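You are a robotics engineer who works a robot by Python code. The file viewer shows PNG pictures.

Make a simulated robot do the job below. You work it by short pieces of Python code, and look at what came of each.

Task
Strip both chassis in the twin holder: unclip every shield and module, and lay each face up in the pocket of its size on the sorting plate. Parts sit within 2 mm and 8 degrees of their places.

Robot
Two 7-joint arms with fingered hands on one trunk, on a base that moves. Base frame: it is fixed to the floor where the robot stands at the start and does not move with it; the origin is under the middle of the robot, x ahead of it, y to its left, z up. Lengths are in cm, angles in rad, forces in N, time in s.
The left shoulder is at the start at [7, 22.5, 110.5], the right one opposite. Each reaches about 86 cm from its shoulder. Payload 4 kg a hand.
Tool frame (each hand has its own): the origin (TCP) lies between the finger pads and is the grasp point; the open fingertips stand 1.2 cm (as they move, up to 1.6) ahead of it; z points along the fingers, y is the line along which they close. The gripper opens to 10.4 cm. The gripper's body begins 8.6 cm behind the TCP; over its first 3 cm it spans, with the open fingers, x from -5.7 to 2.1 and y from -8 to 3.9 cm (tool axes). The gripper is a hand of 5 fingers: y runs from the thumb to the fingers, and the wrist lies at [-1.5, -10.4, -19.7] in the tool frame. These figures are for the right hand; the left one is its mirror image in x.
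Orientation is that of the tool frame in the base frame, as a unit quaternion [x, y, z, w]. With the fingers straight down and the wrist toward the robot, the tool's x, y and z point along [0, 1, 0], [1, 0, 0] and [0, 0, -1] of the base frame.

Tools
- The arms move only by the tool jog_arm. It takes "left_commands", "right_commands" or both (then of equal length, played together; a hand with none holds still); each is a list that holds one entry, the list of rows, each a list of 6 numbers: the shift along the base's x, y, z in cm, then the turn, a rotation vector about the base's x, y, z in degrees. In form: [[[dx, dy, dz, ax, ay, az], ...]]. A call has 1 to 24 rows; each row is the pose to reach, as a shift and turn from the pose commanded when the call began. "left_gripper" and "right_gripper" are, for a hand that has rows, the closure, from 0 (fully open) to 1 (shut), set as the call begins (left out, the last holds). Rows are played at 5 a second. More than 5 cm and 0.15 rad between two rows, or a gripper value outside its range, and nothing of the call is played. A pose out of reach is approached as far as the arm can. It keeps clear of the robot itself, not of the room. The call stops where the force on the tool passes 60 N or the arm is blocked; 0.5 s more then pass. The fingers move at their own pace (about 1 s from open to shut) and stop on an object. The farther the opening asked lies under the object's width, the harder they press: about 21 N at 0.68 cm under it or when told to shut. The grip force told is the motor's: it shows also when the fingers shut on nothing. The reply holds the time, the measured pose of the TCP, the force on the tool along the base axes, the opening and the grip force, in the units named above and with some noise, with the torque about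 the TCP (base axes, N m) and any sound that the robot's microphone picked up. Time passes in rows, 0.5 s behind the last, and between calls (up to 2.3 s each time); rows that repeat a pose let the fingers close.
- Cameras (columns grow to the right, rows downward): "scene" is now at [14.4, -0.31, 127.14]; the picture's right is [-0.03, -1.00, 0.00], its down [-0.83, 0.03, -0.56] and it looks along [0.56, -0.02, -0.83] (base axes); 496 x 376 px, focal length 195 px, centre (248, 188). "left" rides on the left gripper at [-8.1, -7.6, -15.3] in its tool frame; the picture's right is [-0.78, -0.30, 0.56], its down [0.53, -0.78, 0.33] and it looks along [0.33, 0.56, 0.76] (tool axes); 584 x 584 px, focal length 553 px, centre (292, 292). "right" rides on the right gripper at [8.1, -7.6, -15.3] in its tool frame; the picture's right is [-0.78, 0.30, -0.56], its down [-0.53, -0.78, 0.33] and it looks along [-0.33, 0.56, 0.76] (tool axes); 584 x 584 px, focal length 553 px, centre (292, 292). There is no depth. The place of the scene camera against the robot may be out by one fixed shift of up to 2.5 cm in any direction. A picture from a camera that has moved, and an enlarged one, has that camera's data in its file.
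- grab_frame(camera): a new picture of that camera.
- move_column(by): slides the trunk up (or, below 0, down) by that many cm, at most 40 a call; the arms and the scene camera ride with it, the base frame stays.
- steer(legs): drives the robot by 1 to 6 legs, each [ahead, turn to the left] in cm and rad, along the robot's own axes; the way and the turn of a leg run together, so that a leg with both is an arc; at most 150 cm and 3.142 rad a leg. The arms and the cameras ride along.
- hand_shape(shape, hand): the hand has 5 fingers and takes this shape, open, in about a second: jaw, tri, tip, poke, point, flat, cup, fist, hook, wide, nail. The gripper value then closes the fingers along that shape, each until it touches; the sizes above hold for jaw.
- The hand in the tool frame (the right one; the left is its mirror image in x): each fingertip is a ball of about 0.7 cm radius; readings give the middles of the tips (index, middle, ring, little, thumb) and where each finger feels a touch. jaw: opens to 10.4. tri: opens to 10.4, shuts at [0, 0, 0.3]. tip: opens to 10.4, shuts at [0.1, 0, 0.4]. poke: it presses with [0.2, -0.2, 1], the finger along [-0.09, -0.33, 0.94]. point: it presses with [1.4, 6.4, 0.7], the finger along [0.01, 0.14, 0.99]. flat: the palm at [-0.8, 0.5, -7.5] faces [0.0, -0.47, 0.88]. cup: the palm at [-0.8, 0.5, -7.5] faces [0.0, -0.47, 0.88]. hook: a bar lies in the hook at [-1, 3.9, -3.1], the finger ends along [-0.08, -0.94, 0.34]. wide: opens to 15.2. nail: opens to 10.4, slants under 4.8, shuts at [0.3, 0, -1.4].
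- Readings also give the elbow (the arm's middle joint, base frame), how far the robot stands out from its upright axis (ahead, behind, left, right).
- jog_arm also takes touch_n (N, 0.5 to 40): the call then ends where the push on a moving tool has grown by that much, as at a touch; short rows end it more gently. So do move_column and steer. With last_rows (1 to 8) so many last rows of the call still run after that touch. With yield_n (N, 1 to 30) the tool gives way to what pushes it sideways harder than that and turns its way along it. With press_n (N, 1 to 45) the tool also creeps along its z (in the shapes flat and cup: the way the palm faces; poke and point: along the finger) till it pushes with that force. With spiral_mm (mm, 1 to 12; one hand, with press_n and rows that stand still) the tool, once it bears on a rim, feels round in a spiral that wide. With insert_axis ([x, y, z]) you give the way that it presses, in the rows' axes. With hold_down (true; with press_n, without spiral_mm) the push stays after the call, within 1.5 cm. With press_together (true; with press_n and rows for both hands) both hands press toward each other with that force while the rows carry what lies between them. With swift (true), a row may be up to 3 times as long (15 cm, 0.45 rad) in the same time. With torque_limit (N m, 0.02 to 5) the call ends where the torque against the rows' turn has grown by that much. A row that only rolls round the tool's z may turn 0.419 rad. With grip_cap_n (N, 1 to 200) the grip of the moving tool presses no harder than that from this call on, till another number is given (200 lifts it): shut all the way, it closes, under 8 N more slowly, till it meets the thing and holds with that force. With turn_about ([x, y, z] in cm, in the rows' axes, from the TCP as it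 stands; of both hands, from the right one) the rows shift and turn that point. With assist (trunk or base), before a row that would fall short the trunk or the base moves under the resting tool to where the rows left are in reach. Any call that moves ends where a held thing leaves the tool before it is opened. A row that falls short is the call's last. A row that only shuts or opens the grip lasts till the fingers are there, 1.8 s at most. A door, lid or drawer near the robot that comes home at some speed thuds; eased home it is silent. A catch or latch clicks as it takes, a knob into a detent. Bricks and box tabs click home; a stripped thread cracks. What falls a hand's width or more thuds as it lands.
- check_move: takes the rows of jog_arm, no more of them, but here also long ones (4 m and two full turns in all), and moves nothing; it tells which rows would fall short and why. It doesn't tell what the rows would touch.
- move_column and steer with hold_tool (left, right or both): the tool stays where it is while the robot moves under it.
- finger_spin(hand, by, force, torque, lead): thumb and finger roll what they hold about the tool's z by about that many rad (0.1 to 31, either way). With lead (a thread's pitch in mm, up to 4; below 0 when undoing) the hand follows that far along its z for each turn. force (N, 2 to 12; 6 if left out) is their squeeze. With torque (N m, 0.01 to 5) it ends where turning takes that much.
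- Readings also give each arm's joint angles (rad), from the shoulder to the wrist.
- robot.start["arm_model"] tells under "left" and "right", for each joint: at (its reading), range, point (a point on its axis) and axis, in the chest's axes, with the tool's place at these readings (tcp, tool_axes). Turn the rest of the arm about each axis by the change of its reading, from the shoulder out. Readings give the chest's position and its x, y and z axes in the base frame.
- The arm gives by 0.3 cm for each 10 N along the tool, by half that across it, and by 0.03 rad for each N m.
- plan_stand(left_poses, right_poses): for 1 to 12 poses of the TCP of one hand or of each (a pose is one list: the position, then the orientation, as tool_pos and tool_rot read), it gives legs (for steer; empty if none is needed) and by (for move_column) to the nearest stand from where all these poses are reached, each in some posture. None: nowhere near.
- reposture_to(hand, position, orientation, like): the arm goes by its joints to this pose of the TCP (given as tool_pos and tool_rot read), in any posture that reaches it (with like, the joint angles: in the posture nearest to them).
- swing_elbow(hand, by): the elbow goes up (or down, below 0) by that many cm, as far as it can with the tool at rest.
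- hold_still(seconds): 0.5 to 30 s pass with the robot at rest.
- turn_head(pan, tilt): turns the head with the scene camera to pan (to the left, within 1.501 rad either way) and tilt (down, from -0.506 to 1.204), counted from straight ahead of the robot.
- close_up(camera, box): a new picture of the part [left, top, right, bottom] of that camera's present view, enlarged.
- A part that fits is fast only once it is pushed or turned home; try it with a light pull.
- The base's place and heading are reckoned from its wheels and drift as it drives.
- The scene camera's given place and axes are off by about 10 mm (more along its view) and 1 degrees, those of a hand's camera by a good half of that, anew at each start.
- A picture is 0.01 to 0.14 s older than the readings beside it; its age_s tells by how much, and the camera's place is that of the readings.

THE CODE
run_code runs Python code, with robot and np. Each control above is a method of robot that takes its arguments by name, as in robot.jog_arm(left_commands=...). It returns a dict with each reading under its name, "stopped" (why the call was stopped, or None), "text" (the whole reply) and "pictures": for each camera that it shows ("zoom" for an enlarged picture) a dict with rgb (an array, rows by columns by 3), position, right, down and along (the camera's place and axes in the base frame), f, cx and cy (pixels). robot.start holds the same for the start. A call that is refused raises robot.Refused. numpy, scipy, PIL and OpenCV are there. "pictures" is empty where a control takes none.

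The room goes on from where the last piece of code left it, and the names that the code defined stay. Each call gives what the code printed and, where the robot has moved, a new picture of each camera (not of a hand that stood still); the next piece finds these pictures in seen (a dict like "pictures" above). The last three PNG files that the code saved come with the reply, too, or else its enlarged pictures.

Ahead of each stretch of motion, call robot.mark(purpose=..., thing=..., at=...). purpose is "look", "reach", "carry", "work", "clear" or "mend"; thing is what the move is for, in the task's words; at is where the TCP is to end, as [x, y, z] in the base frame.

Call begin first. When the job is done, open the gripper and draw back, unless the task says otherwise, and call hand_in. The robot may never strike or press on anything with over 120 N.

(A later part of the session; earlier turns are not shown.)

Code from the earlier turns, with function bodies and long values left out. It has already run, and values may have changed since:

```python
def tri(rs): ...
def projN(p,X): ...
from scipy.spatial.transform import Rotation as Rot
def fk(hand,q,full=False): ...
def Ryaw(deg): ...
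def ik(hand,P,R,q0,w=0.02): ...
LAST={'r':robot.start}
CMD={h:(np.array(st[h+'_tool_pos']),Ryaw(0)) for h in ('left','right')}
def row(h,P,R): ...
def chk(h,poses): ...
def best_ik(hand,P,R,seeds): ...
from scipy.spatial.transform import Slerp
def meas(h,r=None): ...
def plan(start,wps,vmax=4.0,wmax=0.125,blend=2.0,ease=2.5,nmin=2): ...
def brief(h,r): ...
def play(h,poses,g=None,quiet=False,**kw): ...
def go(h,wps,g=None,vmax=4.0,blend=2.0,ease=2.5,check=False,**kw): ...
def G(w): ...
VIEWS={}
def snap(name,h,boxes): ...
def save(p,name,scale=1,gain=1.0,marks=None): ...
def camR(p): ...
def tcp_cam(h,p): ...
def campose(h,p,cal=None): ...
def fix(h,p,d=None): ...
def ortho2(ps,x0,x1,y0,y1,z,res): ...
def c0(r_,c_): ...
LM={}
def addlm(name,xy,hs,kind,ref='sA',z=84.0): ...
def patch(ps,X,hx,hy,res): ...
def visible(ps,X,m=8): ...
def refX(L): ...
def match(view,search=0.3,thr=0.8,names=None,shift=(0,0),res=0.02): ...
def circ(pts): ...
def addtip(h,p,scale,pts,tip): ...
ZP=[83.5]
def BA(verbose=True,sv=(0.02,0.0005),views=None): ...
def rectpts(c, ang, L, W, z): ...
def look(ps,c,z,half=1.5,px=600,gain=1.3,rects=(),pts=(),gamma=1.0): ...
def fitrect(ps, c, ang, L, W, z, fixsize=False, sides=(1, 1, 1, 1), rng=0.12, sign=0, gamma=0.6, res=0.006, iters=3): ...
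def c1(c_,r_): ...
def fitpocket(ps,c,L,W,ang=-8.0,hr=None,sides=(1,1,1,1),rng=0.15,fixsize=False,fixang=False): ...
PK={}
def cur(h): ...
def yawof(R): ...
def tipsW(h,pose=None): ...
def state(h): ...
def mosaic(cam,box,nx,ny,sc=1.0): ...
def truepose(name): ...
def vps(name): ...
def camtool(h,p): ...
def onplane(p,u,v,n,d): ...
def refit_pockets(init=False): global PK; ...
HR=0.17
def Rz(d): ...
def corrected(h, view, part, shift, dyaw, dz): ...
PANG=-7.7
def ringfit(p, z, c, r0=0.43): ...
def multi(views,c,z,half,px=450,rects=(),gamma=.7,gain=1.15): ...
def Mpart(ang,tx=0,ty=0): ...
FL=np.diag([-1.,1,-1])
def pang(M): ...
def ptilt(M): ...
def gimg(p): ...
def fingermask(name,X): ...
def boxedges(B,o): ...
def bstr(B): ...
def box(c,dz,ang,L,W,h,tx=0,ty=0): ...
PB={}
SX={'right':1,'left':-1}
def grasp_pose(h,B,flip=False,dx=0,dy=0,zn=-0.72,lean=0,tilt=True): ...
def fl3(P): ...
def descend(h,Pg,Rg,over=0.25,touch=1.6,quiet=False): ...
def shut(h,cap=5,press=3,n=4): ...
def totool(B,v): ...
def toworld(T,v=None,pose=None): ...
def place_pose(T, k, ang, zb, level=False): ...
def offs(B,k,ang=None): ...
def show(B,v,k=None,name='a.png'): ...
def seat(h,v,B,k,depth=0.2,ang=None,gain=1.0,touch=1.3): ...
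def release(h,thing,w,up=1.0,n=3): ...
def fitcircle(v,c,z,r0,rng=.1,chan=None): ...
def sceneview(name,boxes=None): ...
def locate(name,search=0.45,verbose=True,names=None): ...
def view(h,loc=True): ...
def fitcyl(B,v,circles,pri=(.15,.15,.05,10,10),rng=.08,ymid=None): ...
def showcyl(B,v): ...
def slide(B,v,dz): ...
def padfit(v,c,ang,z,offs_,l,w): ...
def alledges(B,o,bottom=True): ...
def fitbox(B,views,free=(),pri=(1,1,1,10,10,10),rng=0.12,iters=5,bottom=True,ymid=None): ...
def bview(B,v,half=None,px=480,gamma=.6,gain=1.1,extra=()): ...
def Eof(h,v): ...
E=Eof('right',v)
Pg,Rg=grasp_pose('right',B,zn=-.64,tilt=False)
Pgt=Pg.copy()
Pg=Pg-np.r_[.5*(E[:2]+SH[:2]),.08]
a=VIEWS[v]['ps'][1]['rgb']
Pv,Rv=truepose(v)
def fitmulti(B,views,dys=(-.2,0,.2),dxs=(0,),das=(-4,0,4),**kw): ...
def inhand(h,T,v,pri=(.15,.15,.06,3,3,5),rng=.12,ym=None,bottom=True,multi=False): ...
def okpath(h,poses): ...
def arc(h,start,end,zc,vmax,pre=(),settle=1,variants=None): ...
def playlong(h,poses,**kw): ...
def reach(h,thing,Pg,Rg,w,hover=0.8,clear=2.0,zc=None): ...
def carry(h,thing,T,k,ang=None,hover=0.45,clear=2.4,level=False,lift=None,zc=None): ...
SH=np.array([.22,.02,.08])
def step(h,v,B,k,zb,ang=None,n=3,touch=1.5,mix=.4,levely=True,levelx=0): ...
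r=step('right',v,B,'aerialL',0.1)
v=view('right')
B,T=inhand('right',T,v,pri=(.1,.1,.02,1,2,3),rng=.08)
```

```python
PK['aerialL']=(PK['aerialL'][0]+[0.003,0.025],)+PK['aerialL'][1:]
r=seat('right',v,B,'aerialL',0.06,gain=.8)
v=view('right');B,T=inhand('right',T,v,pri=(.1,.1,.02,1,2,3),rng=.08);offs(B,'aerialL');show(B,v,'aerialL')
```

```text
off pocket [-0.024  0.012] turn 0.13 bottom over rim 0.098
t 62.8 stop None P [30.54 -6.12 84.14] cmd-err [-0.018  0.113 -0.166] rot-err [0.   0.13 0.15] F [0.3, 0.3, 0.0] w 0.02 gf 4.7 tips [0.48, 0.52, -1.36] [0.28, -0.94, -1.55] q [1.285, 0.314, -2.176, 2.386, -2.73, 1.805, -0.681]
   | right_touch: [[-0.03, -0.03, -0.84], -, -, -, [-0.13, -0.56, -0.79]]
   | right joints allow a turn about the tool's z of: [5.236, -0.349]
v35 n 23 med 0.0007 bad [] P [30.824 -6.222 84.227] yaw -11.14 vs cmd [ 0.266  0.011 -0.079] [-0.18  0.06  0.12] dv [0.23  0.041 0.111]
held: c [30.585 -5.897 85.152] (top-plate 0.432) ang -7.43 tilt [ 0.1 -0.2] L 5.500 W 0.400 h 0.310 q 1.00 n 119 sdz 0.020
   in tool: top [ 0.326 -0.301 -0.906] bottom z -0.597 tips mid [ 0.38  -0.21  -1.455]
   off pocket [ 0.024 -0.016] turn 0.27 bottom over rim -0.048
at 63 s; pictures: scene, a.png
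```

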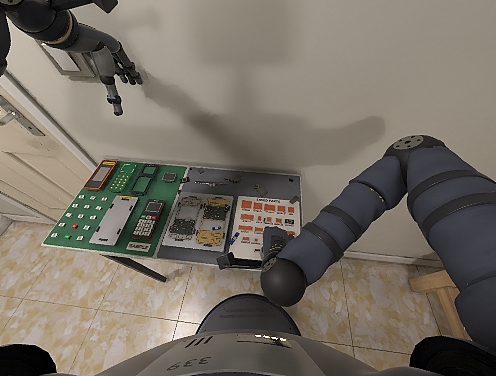

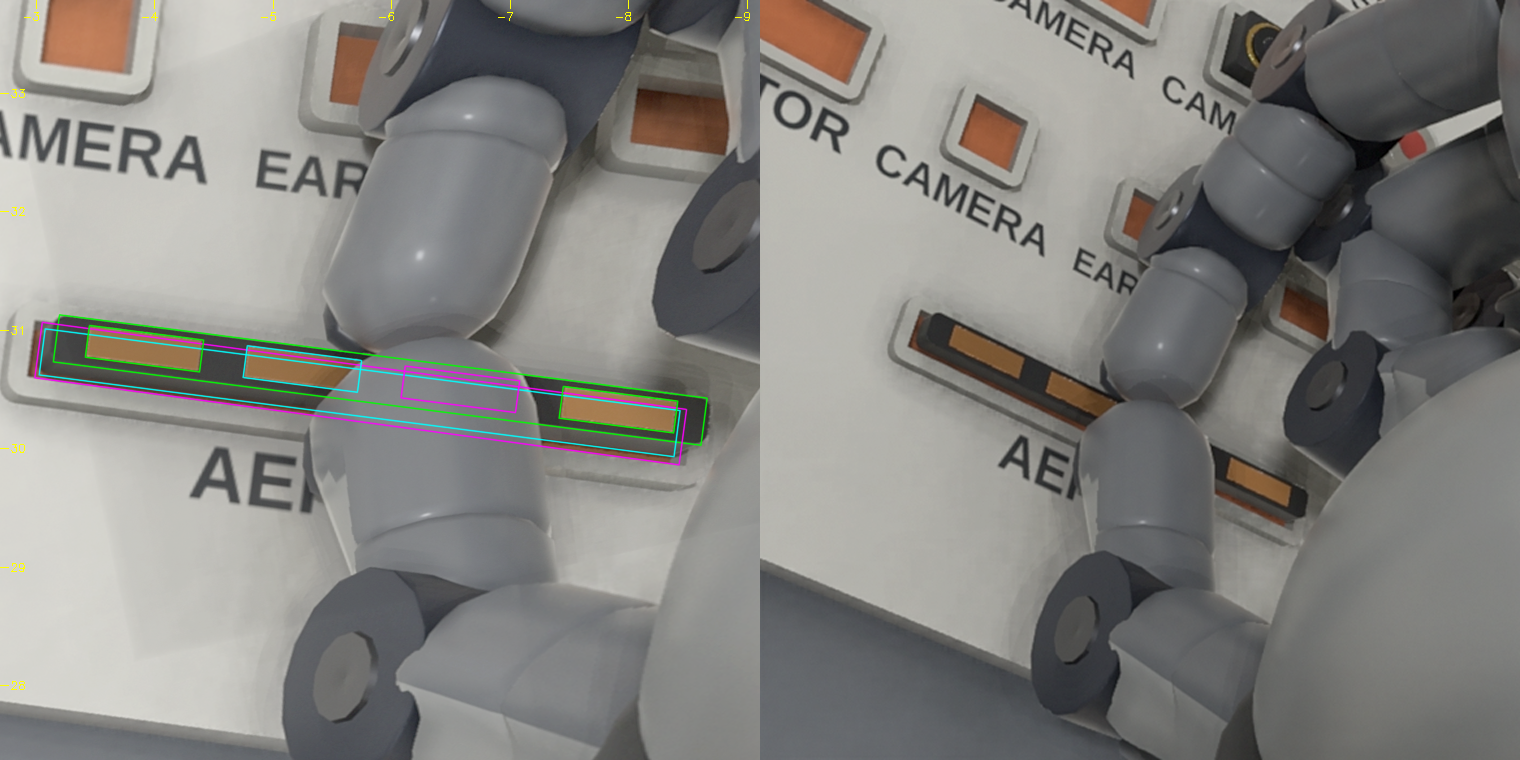

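```python
r=release('right','long aerial',1.1)
v=view('right')
Bc=dict(B);Bc['c']=np.r_[PK['aerialL'][0],ZP[0]+.31];Bc['M']=Mpart(PANG)
Bc=fitbox(Bc,[v],pri=(.1,.1,.1,1,3,3));print(bstr(Bc));show(Bc,v,'aerialL')
E_=box([39.83,-6.36],.3,71.7,1.5,.6,.3)
E_=fitbox(E_,['v19','v22','v24','v27'],pri=(1,1,1,.5,.5,10),free='h');print(bstr(E_));PB['ear']=E_
S_=box([34.36,2.56],.1,56.5,4.0,1.1,.1);S_['boxvec']=[-1,0,1]
S_=fitbox(S_,['v16','v17','v33','v34'],pri=(1,1,.1,.5,.5,10),free='LW',bottom=False);print(bstr(S_));PB['socketL']=S_
save(np.vstack([np.hstack([bview(E_,vv) for vv in ('v19','v24','v27')]),np.hstack([bview(S_,vv) for vv in ('v16','v34','v30')])]),'b.png')
```

```text
t 64.9 stop None P [30.48 -6.14 85.23] cmd-err [-0.078  0.093 -0.076] rot-err [0.   0.13 0.15] F [0.5, 1.0, 0.3] w 1.21 gf 0.0 tips [0.27, 1.33, -1.42] [0.26, -1.37, -1.57] q [1.321, 0.3, -2.176, 2.407, -2.691, 1.806, -0.658]
   | right joints allow a turn about the tool's z of: [4.712, -0.349]
v36 n 24 med 0.0009 bad [] P [30.813 -6.193 85.237] yaw -11.11 vs cmd [ 0.254  0.04  -0.069] [-0.18  0.07  0.15] dv [ 0.157 -0.094  0.081]
c [30.583 -5.883 85.02 ] (top-plate 0.300) ang -7.51 tilt [-0.  -0.2] L 5.500 W 0.400 h 0.310 q 1.00 n 108 sdz 0.071
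c [39.783 -6.326 85.016] (top-plate 0.296) ang 71.58 tilt [ 0.6 -0.2] L 1.500 W 0.600 h 0.279 q 0.92 n 367 sdz 0.007
c [34.35   2.623 84.853] (top-plate 0.133) ang 56.23 tilt [0.  0.3] L 3.997 W 1.095 h 0.100 q 0.83 n 378 sdz 0.047
at 65 s; pictures: scene, right, a.png, b.png
```

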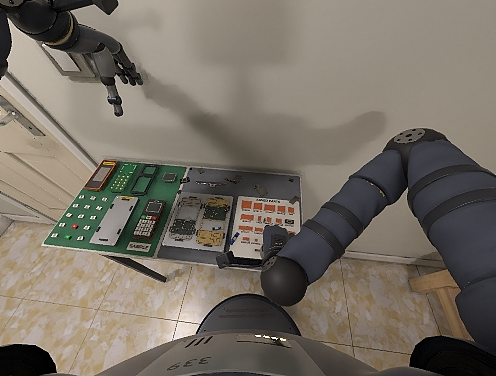

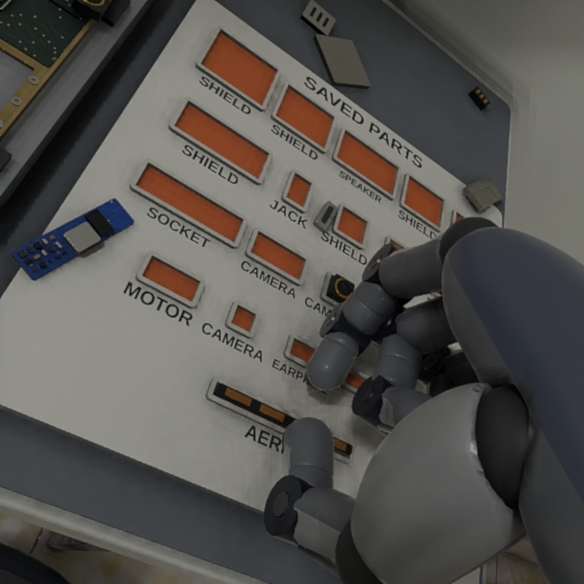

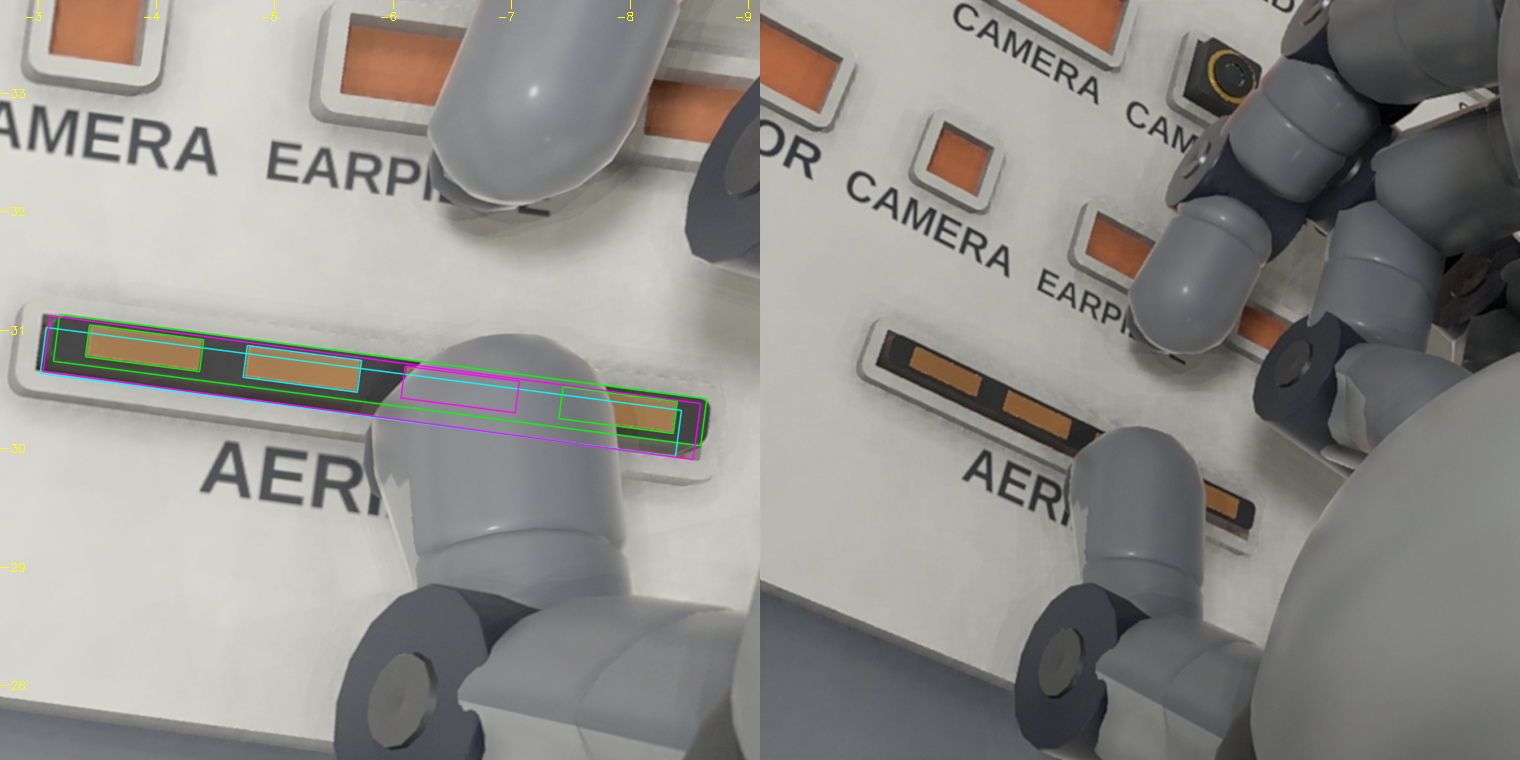

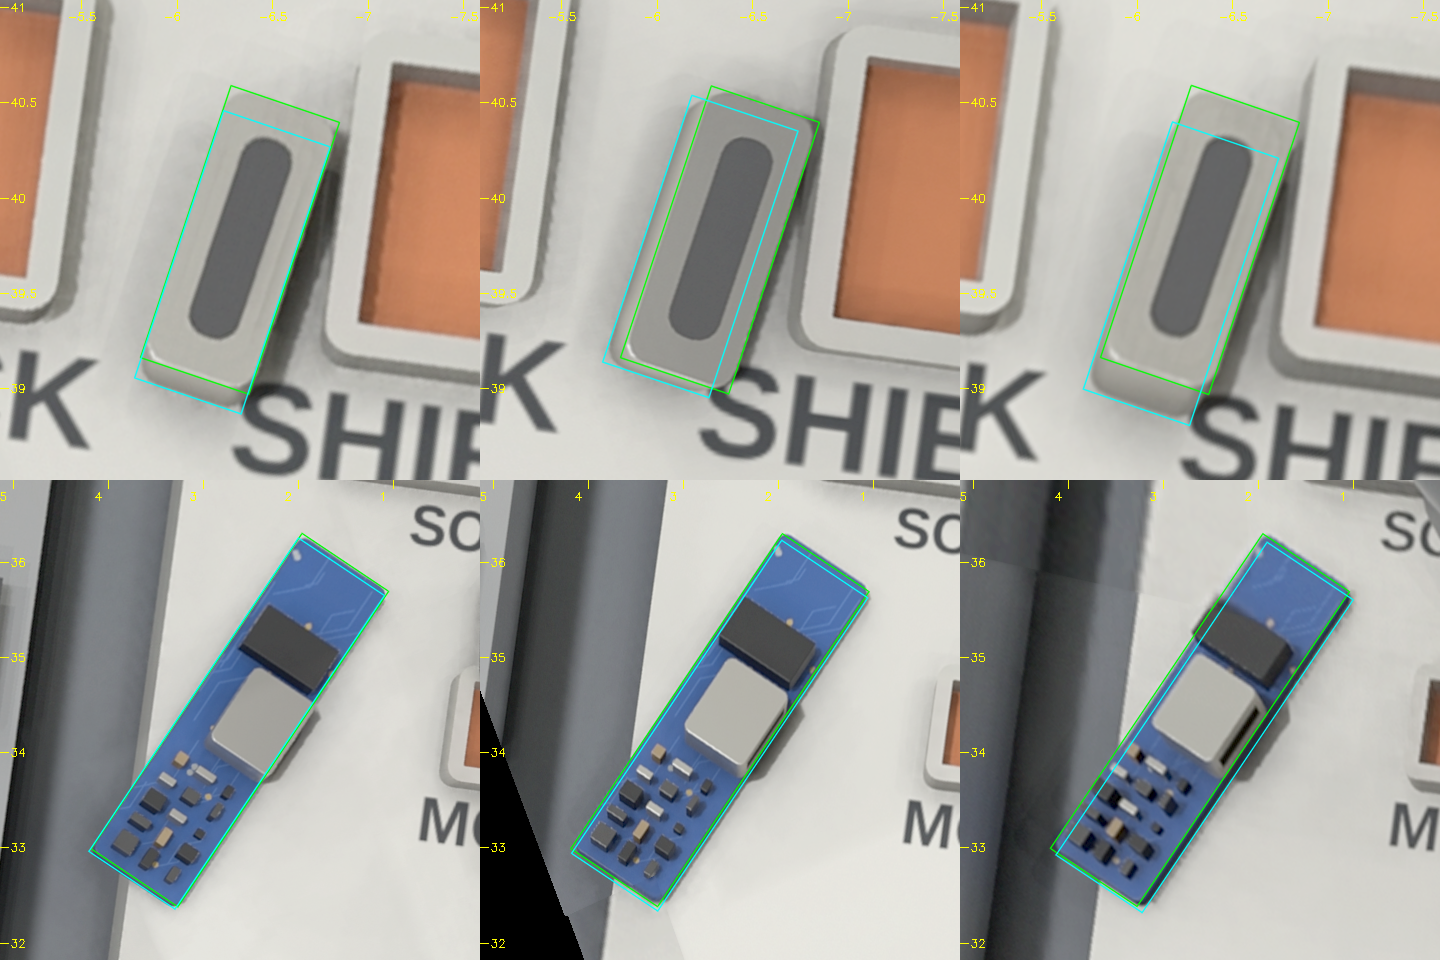

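```python
def tripx(obs):
    # obs: (view, world xy seen in a picture rectified at z, z)
    rs=[]
    for vv,xy,z in obs:
        o=vps(vv)[0]['position'];d=np.r_[xy,z]-o;rs.append((o,d/np.linalg.norm(d)))
    return tri(rs)
print([(n,LM[n]['X']-[0,0,ZP[0]],list(LM[n]['obs'])) for n in ('scr1','scr2','scr3','scr4','dual1','dual2','mot5','spk3','cam1','sh2a')])
z=ZP[0]+.55
save(np.hstack([look(vps(vv),[35,6],z,5,700,gamma=.7) for vv in ('v16','v30')]),'a.png')
save(np.hstack([look(vps(vv),[44,6],z,5,700,gamma=.7) for vv in ('v16','sA')]),'b.png')
```

```text
[('scr1', array([50.895, 20.101, -0.72 ]), ['sA']), ('scr2', array([48.611,  3.675, -0.72 ]), ['sA']), ('scr3', array([32.988, 22.234,  0.641]), ['sA', 'sB']), ('scr4', array([30.829,  6.154,  0.513]), ['sA', 'sB']), ('dual1', array([43.871,  5.218,  1.541]), ['sA', 'sB', 'v7', 'v13', 'v14', 'v15']), ('dual2', array([42.742,  5.244,  1.522]), ['sA', 'sB']), ('mot5', array([52.935, 10.555,  0.054]), ['sA', 'sB']), ('spk3', array([55.688, 20.411, -0.085]), ['sA', 'sB', 'lA']), ('cam1', array([60.701, 18.97 , -0.15 ]), ['sA', 'sB']), ('sh2a', array([60.184, 16.322, -0.225]), ['sA', 'sB', 'lA'])]
at 65 s; pictures: a.png, b.png
```

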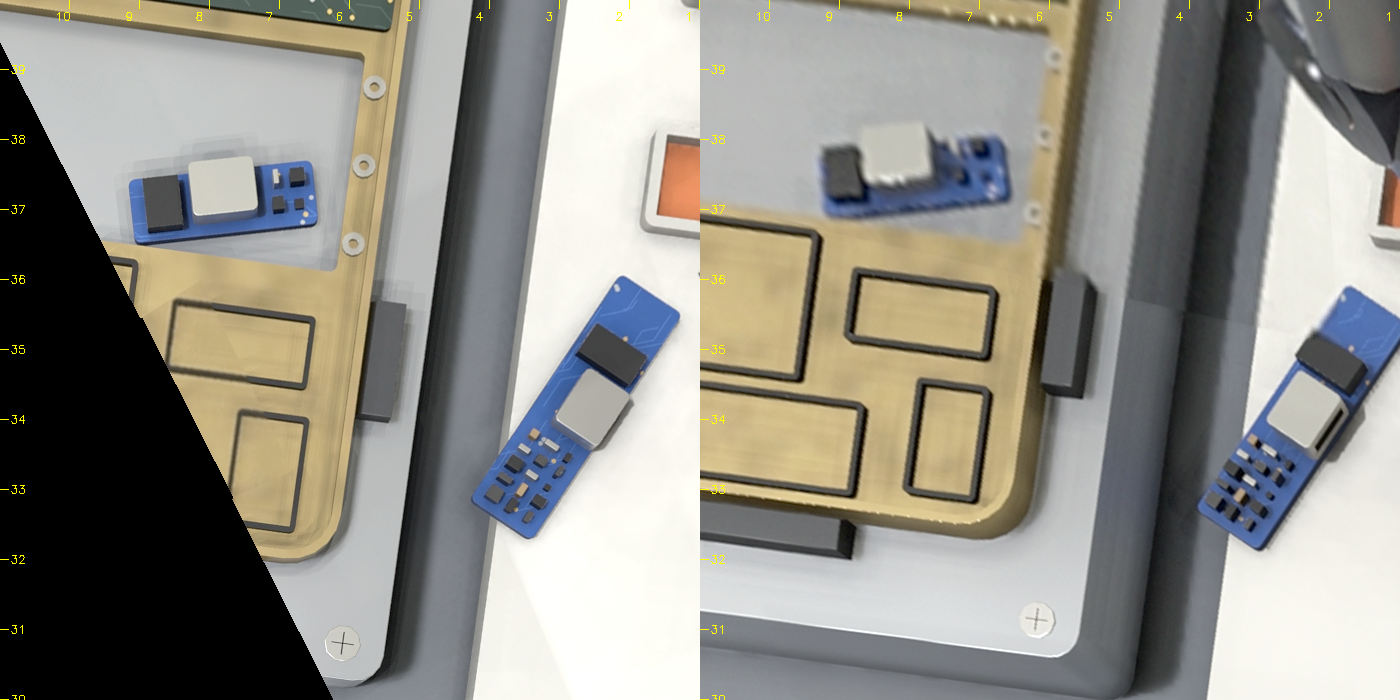

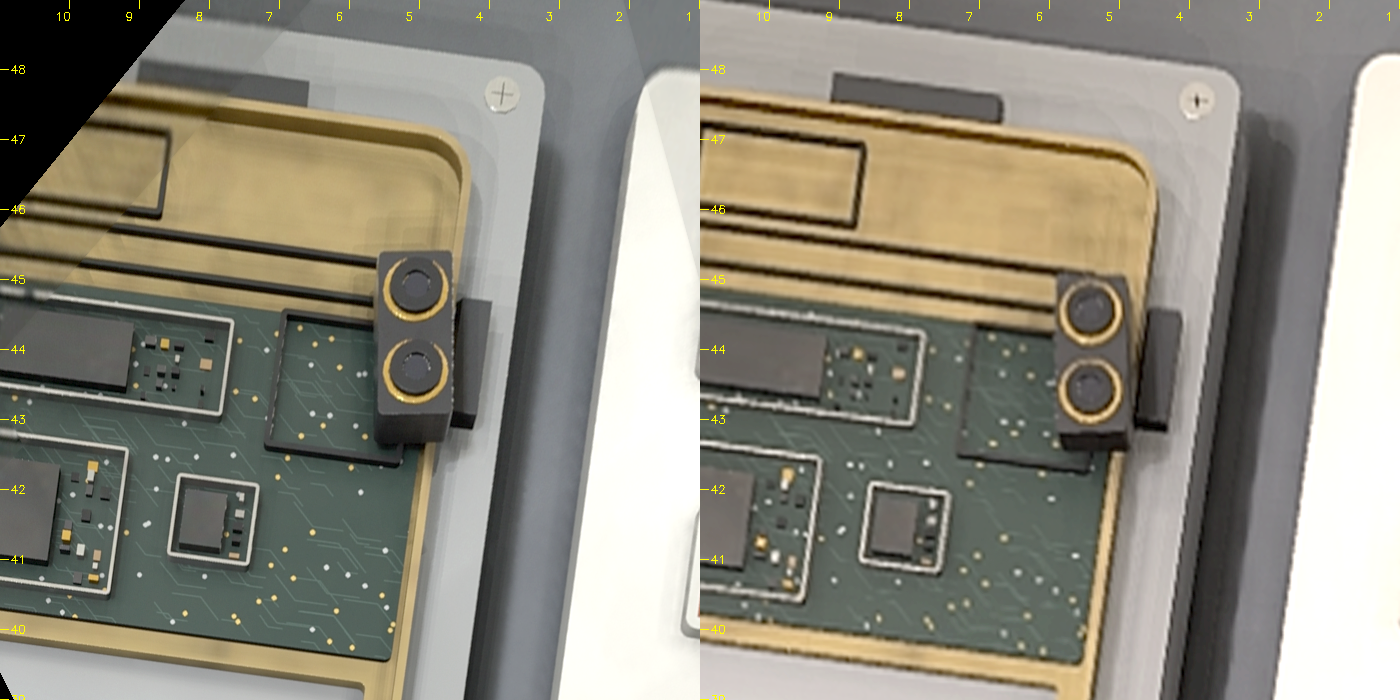

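```python
S_=fitbox(PB['socketL'],['v33','v36','v30'],pri=(1,1,.1,.5,.5,10),bottom=False);print(bstr(S_));PB['socketL']=S_
S_['h']=.12;S_['c'][2]=ZP[0]+.12;S_['M']=Mpart(pang(S_['M']))
SH=np.array([.24,.01,-.07])
Pg,Rg=grasp_pose('right',S_,dx=1.3,dy=-.08,zn=-.66);print(Pg,Rg)
r=reach('right','long socket board',Pg-SH,Rg,.9,hover=.75,clear=2.2)
v=view('right');B=fitbox(S_,[v],pri=(.3,.3,.01,.5,.5,3),bottom=False);print(bstr(B));show(B,v)
```

```text
c [34.388  2.613 84.802] (top-plate 0.082) ang 55.94 tilt [ 0.7 -0.4] L 3.997 W 1.095 h 0.100 q 0.95 n 330 sdz 0.005
[35.661  1.728 84.06 ] [[-0.828  0.56   0.   ]
 [ 0.56   0.828  0.   ]
 [ 0.     0.    -1.   ]]
t 67.8 stop None P [35.37  1.78 84.75] cmd-err [-0.051  0.062 -0.13 ] rot-err [-0.14 -0.08  0.09] F [-0.5, -0.2, -1.1] w 0.93 gf 0.1 tips [0.31, 1.22, -1.29] [0.33, -1.22, -1.45] q [1.506, 0.41, -2.18, 2.178, -2.737, 0.815, -1.792]
   | right joints allow a turn about the tool's z of: [6.283, -0.873]
v37 n 2 med 0.0028 bad [] P [35.745  1.64  84.793] yaw 55.96 vs cmd [ 0.323 -0.078 -0.087] [-0.1  -0.06  0.03] dv [ 0.291 -0.117  0.054]
c [34.376  2.599 84.839] (top-plate 0.119) ang 56.13 tilt [-0.5  0. ] L 3.997 W 1.095 h 0.120 q 0.98 n 125 sdz 0.010
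at 68 s; pictures: scene, right, a.png
```

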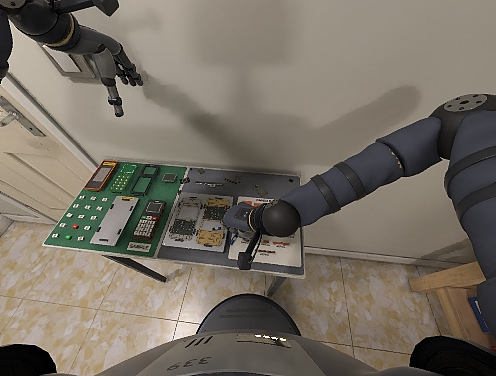

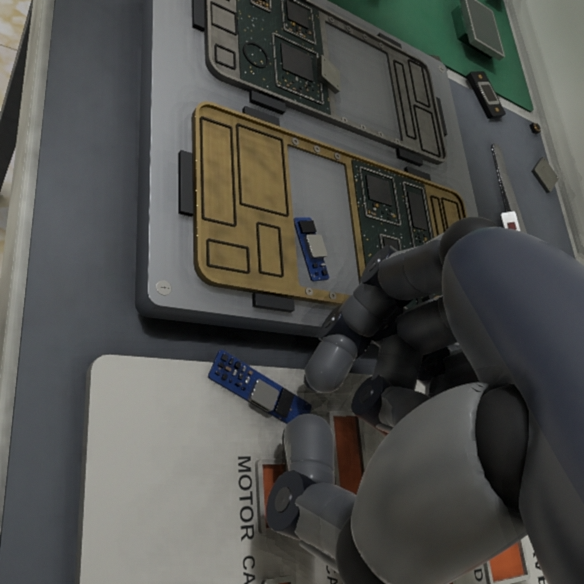

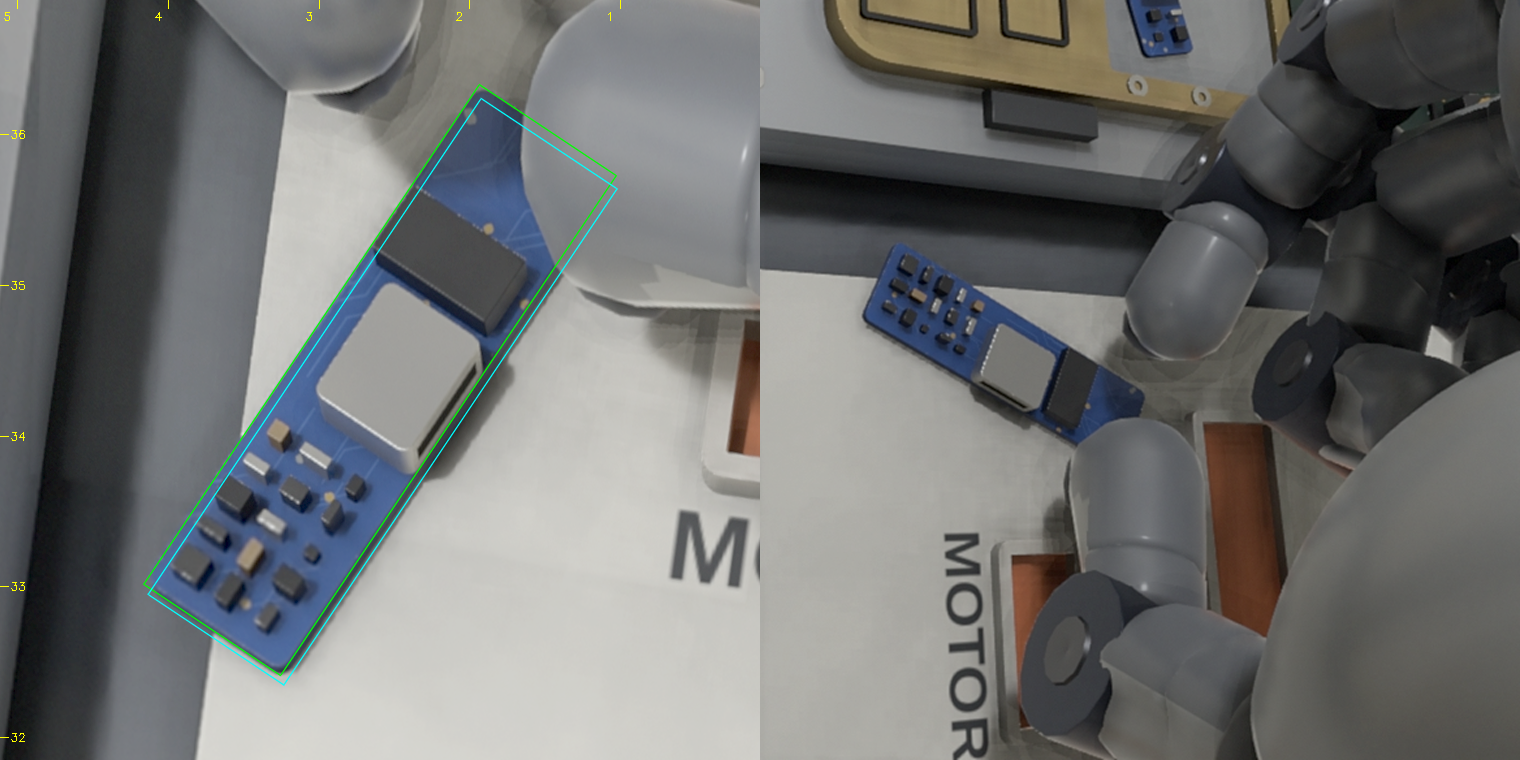

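```python
def grasp_pose(h,B,flip=False,dx=0,dy=0,zn=None,lean=0,tilt=True,tm=None):
    M=B['M'] if tilt else Mpart(pang(B['M']))
    if flip:M=M@Rz(180)
    cb=B['c']-B['h']*B['M'][:,2]+dx*B['M'][:,0]+dy*B['M'][:,1]
    R=M@FL@Rot.from_euler('y',lean,degrees=True).as_matrix()
    tm=tm if tm is not None else [0.28*SX[h],-0.04]
    return cb-R@np.array([tm[0],tm[1],-.68 if zn is None else zn]),R
def nailz(h):
    t=LAST['r'][h+'_fingertips'];return max(t[0][2]+.70,t[4][2]+.77)
def tmid(h):
    t=np.array(LAST['r'][h+'_fingertips']);return ((t[0]+t[4])/2)[:2]
E=Eof('right',v);Pgt,Rg=grasp_pose('right',B,dx=1.3,dy=-.05,zn=nailz('right'),tilt=False,tm=tmid('right'))
r=descend('right',Pgt-.5*(E+SH),Rg,over=0.2)
v=view('right');Pv,Rv=truepose(v);print(Pv-Pgt);B=fitbox(B,[v],pri=(.3,.3,.01,.5,.5,3),bottom=False);print(bstr(B));show(B,v)
```

```text
t 69.2 stop stopped in row 4 (right hand): the force on the tool changed by as much as was asked; the commanded pose now lies on the row's line, as far along as the tool got P [35.33  1.64 84.29] cmd-err [-0.081 -0.048  0.32 ] rot-err [-0.11  0.03 -0.1 ] F [0.0, 0.1, 0.4] w 0.92 gf 0.1 tips [0.35, 1.19, -1.26] [0.33, -1.22, -1.45] q [1.428, 0.445, -2.119, 2.168, -2.726, 0.841, -1.878]
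   | right joints allow a turn about the tool's z of: [6.283, -0.873]
   | stopped in row 4 (right hand): the force on the tool changed by as much as was asked; the commanded pose now lies on the row's line, as far along as the tool got
v38 n 2 med 0.0022 bad [] P [35.672  1.653 84.383] yaw 55.86 vs cmd [ 0.261 -0.034 -0.042] [-0.07 -0.02 -0.26] dv [ 0.187 -0.023 -0.039]
[-0.02   0.     0.254]
c [34.382  2.62  84.841] (top-plate 0.121) ang 56.00 tilt [-0.3 -0.3] L 3.997 W 1.095 h 0.120 q 0.97 n 124 sdz 0.010
at 69 s; pictures: scene, right, a.png
```

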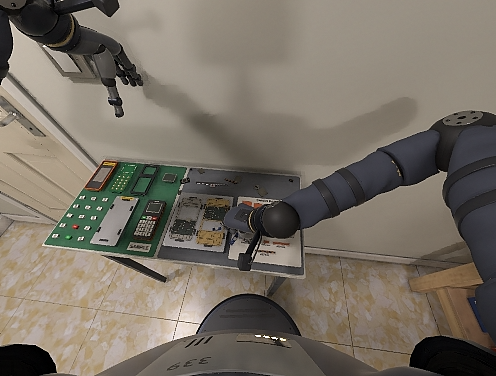

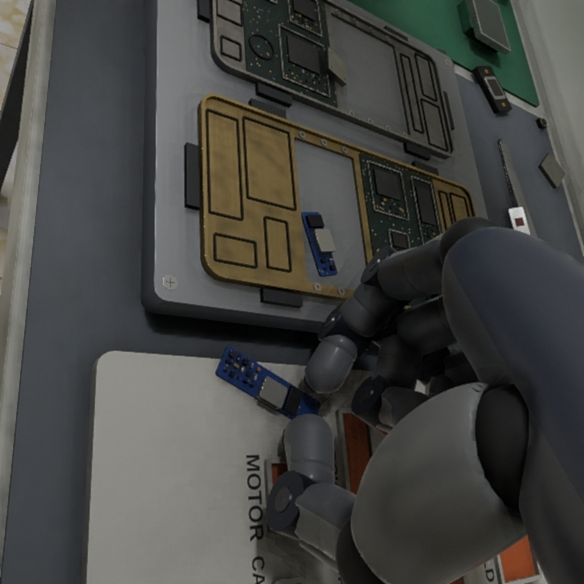

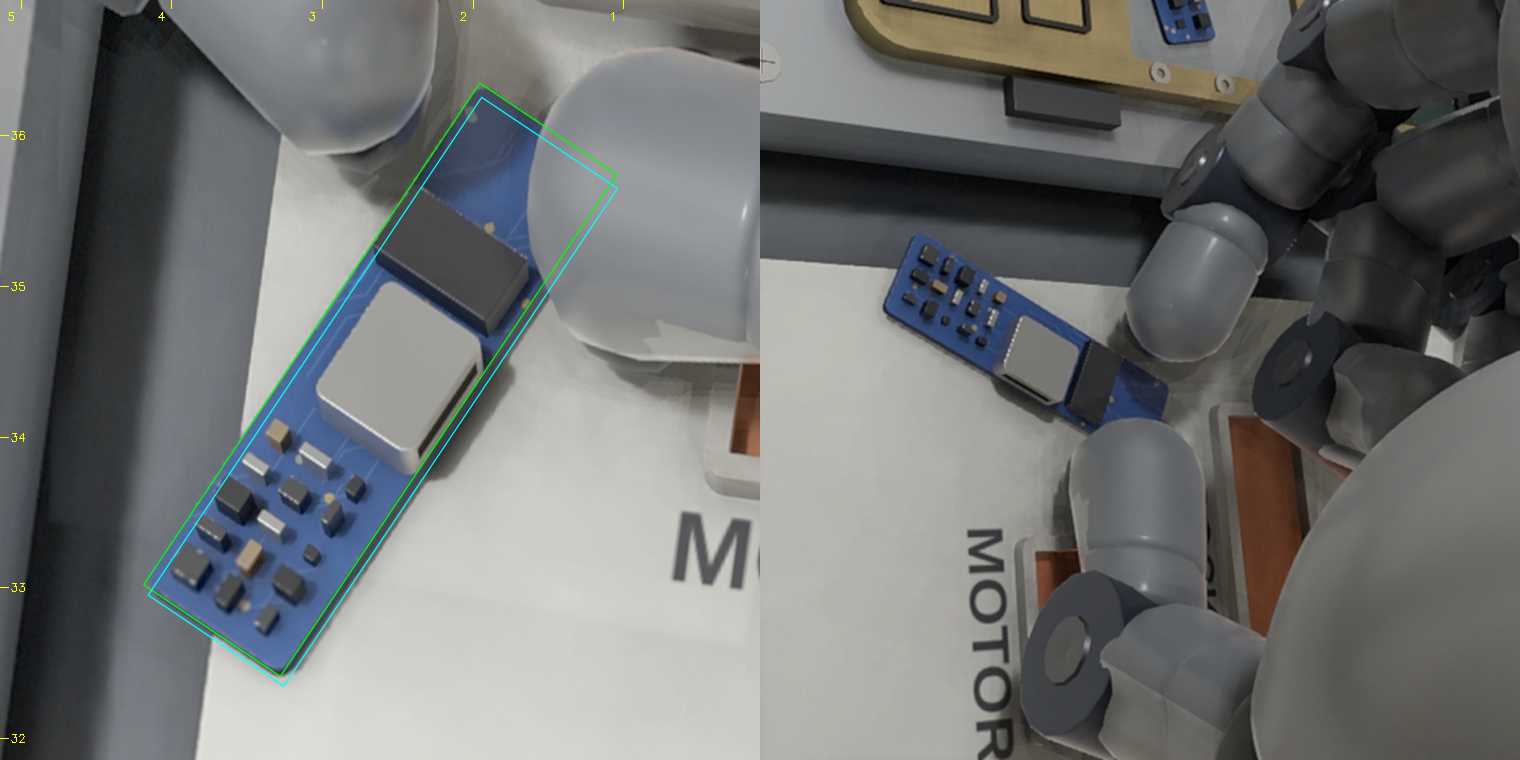

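```python
E=Eof('right',v)
r=descend('right',Pgt-E,Rg,over=0.12,touch=2.2)
v=view('right');Pv,Rv=truepose(v);print(Pv-Pgt,r['right_ft_torque']);B=fitbox(B,[v],pri=(.3,.3,.01,.5,.5,3),bottom=False);print(bstr(B));show(B,v)
```

```text
t 70.1 stop stopped in row 2 (right hand): the force on the tool changed by as much as was asked; the commanded pose now lies on the row's line, as far along as the tool got P [35.41  1.74 84.19] cmd-err [-0.021  0.053  0.184] rot-err [ 0.   0.  -0.1] F [0.1, -1.1, -0.2] w 0.9 gf 0.0 tips [0.42, 1.19, -1.46] [0.33, -1.22, -1.45] q [1.426, 0.445, -2.119, 2.166, -2.73, 0.841, -1.878]
   | right_touch: [[0.06, 3.32, -1.86], -, -, -, -]
   | right joints allow a turn about the tool's z of: [6.283, -0.873]
   | stopped in row 2 (right hand): the force on the tool changed by as much as was asked; the commanded pose now lies on the row's line, as far along as the tool got
v39 n 2 med 0.0031 bad [] P [35.749  1.631 84.199] yaw 55.88 vs cmd [ 0.318 -0.056  0.047] [-0.13 -0.05 -0.24] dv [ 0.209 -0.061  0.044]
[ 0.056 -0.022  0.071] [0.07, -0.01, 0.0]
c [34.369  2.597 84.839] (top-plate 0.119) ang 56.23 tilt [-0.7  0.1] L 3.997 W 1.095 h 0.120 q 0.97 n 126 sdz 0.010
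at 70 s; pictures: scene, a.png
```

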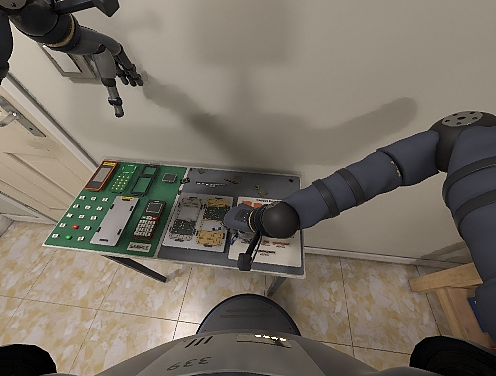

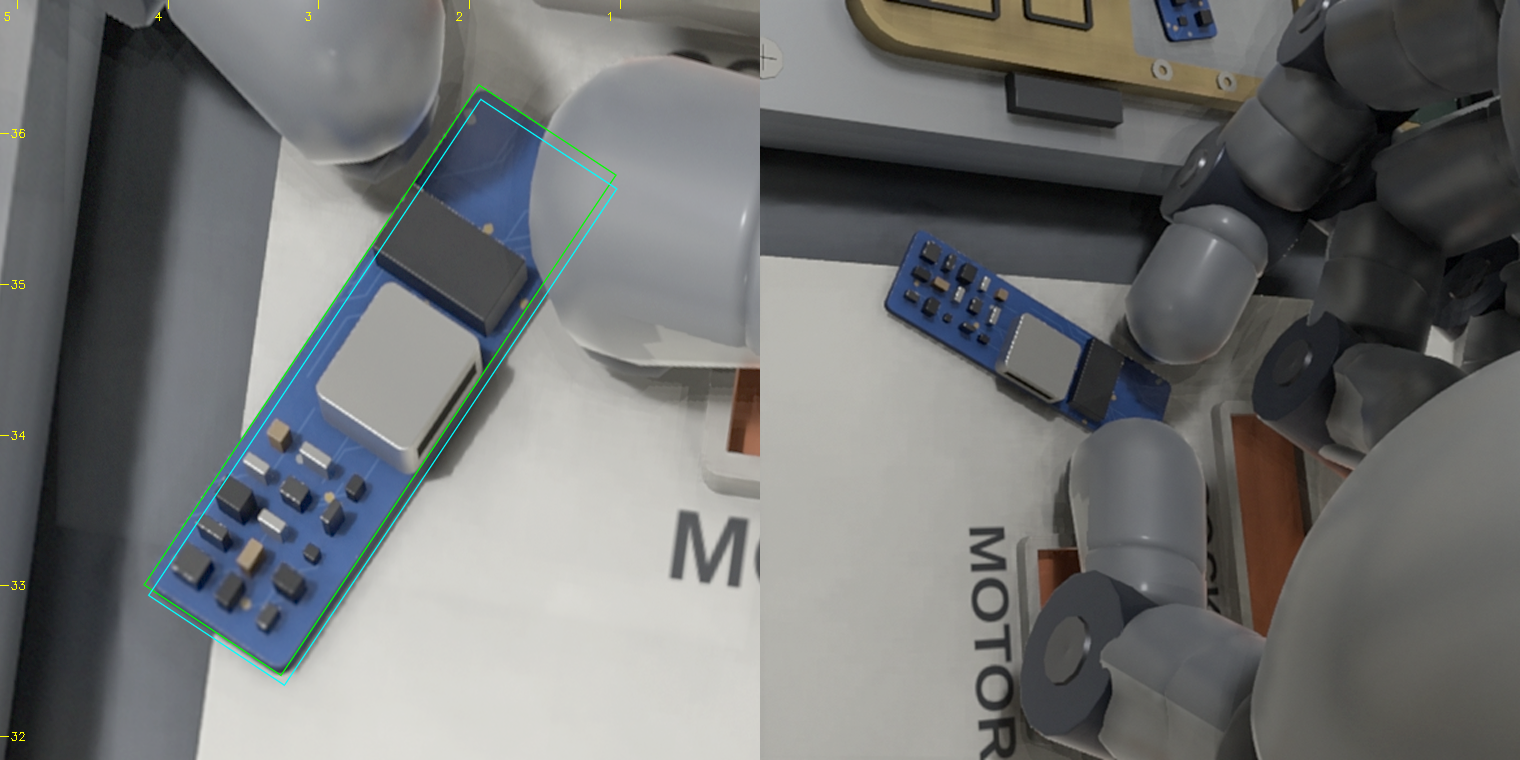

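```python
Pc,Rc=CMD['right'];Pn=Pc-0.13*Rc[:,1];z0=cur('right')[0][2]
r=play('right',[(Pn,Rc)]*4,press_n=2.5)
CMD['right']=(Pn+[0,0,cur('right')[0][2]-z0-.03],Rc)
v=view('right');Pv,Rv=truepose(v);print(Pv-Pgt);a=VIEWS[v]['ps'][1]['rgb']
if Pv[2]-Pgt[2]<0.06:
    r=shut('right',press=2.5)
    v=view('right');B=fitmulti(B,[v],pri=(.3,.3,.02,2,2,5),bottom=False);print(bstr(B))
save(np.hstack([a,VIEWS[v]['ps'][1]['rgb'],bview(B,v,px=584)]),'a.png',gain=1.2)
```

```text
t 71.1 stop None P [35.33  1.69 84.09] cmd-err [-0.029  0.11  -0.062] rot-err [-0.03 -0.11 -0.1 ] F [-1.3, -1.5, 5.0] w 0.98 gf 0.0 tips [0.26, 1.16, -1.4] [0.33, -1.22, -1.45] q [1.421, 0.447, -2.121, 2.164, -2.735, 0.841, -1.878]
   | left_mean force: [0.1, 0.0, 0.23]
   | right_mean force: [-0.32, -0.13, 1.49]
   | right_touch: [[0.09, 3.37, -1.96], -, -, -, [-0.09, -1.47, -0.75]]
   | right joints allow a turn about the tool's z of: [6.283, -0.873]
v40 no landmarks; P [35.523  1.515 84.011] vs cmd [ 0.164 -0.065  0.03 ]
[-0.17  -0.138 -0.117]
t 72.9 stop None P [35.34  1.76 84.  ] cmd-err [-0.019  0.18   0.019] rot-err [-0.11  0.03 -0.1 ] F [0.4, 0.3, 0.8] w 0.5 gf 5.0 tips [0.44, 0.89, -1.37] [0.32, -1.06, -1.61] q [1.421, 0.447, -2.121, 2.164, -2.733, 0.84, -1.88]
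   | left_mean force: [-0.08, 0.11, -0.36]
   | right_mean force: [0.48, 0.08, 1.88]
   | right_touch: [[0.7, 0.48, -0.69], -, -, -, [0.55, -0.6, -0.96]]
   | right joints allow a turn about the tool's z of: [6.283, -0.873]
v41 n 2 med 0.0010 bad [] P [35.665  1.574 84.1  ] yaw 55.94 vs cmd [ 0.306 -0.005  0.057] [-0.18 -0.09 -0.19] dv [ 0.193  0.022 -0.012]
c [34.232  2.442 84.846] (top-plate 0.126) ang 48.82 tilt [4.  0.9] L 3.997 W 1.095 h 0.120 q 0.98 n 123 sdz 0.020
at 73 s; pictures: scene, right, a.png
```

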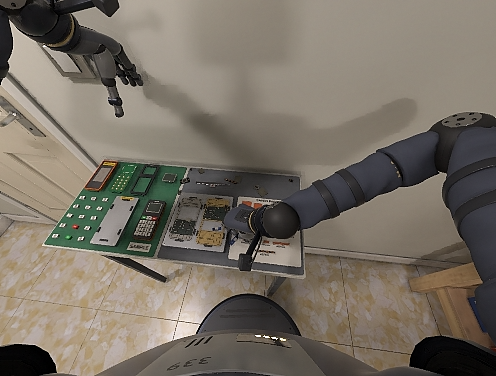

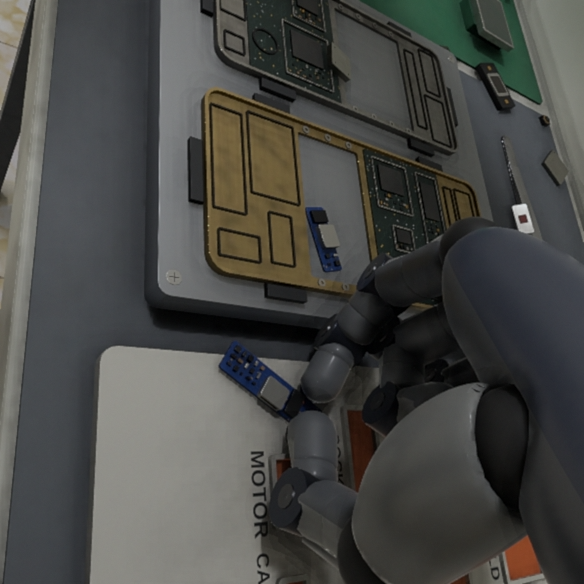

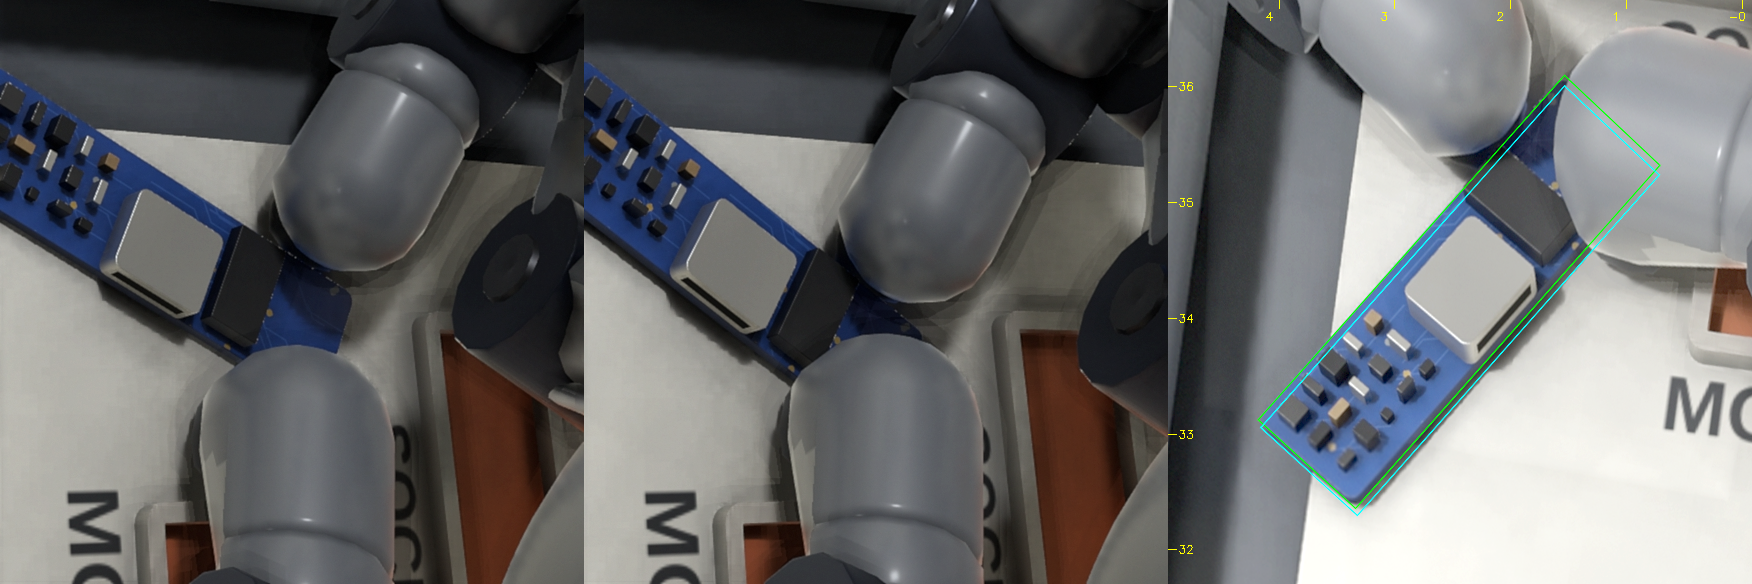

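```python
T=totool(B,v);print(T['c']);SH=np.array([.24,.01,0.0])
r=carry('right','long socket board',T,'socketL',hover=.6)
v=view('right');B,T=inhand('right',T,v,pri=(.15,.15,.15,5,5,5),ym=None,multi=True,bottom=False);offs(B,'socketL');show(B,v,'socketL')
```

```text
[ 1.671 -0.085 -0.751]
t 76.3 stop None P [37.23 -2.36 84.91] cmd-err [-0.029 -0.039  0.051] rot-err [0.   0.   0.09] F [-0.2, -0.2, 0.5] w 0.46 gf 5.2 tips [0.36, 0.77, -1.31] [0.32, -1.06, -1.61] q [1.262, 0.351, -1.974, 2.201, -2.704, 1.635, -1.117]
   | left_mean force: [-0.33, 0.04, 0.06]
   | right_mean force: [0.1, 0.18, -0.13]
   | right_touch: [[0.6, 0.45, -0.68], -, -, -, [0.6, -0.63, -0.86]]
   | right joints allow a turn about the tool's z of: [4.887, -1.571]
v42 n 6 med 0.0007 bad [] P [37.556 -2.4   84.92 ] yaw -0.43 vs cmd [ 0.298 -0.078  0.061] [-0.    0.03  0.14] dv [ 0.265  0.038 -0.015]
held: c [37.485 -0.729 85.66 ] (top-plate 0.940) ang -7.84 tilt [ 3.8 -0. ] L 3.997 W 1.095 h 0.120 q 1.00 n 117 sdz 0.124
   in tool: top [ 1.67  -0.085 -0.74 ] bottom z -0.620 tips mid [ 0.34  -0.145 -1.46 ]
   off pocket [ 0.054 -0.091] turn -0.14 bottom over rim 0.650
at 76 s; pictures: scene, right, a.png
```

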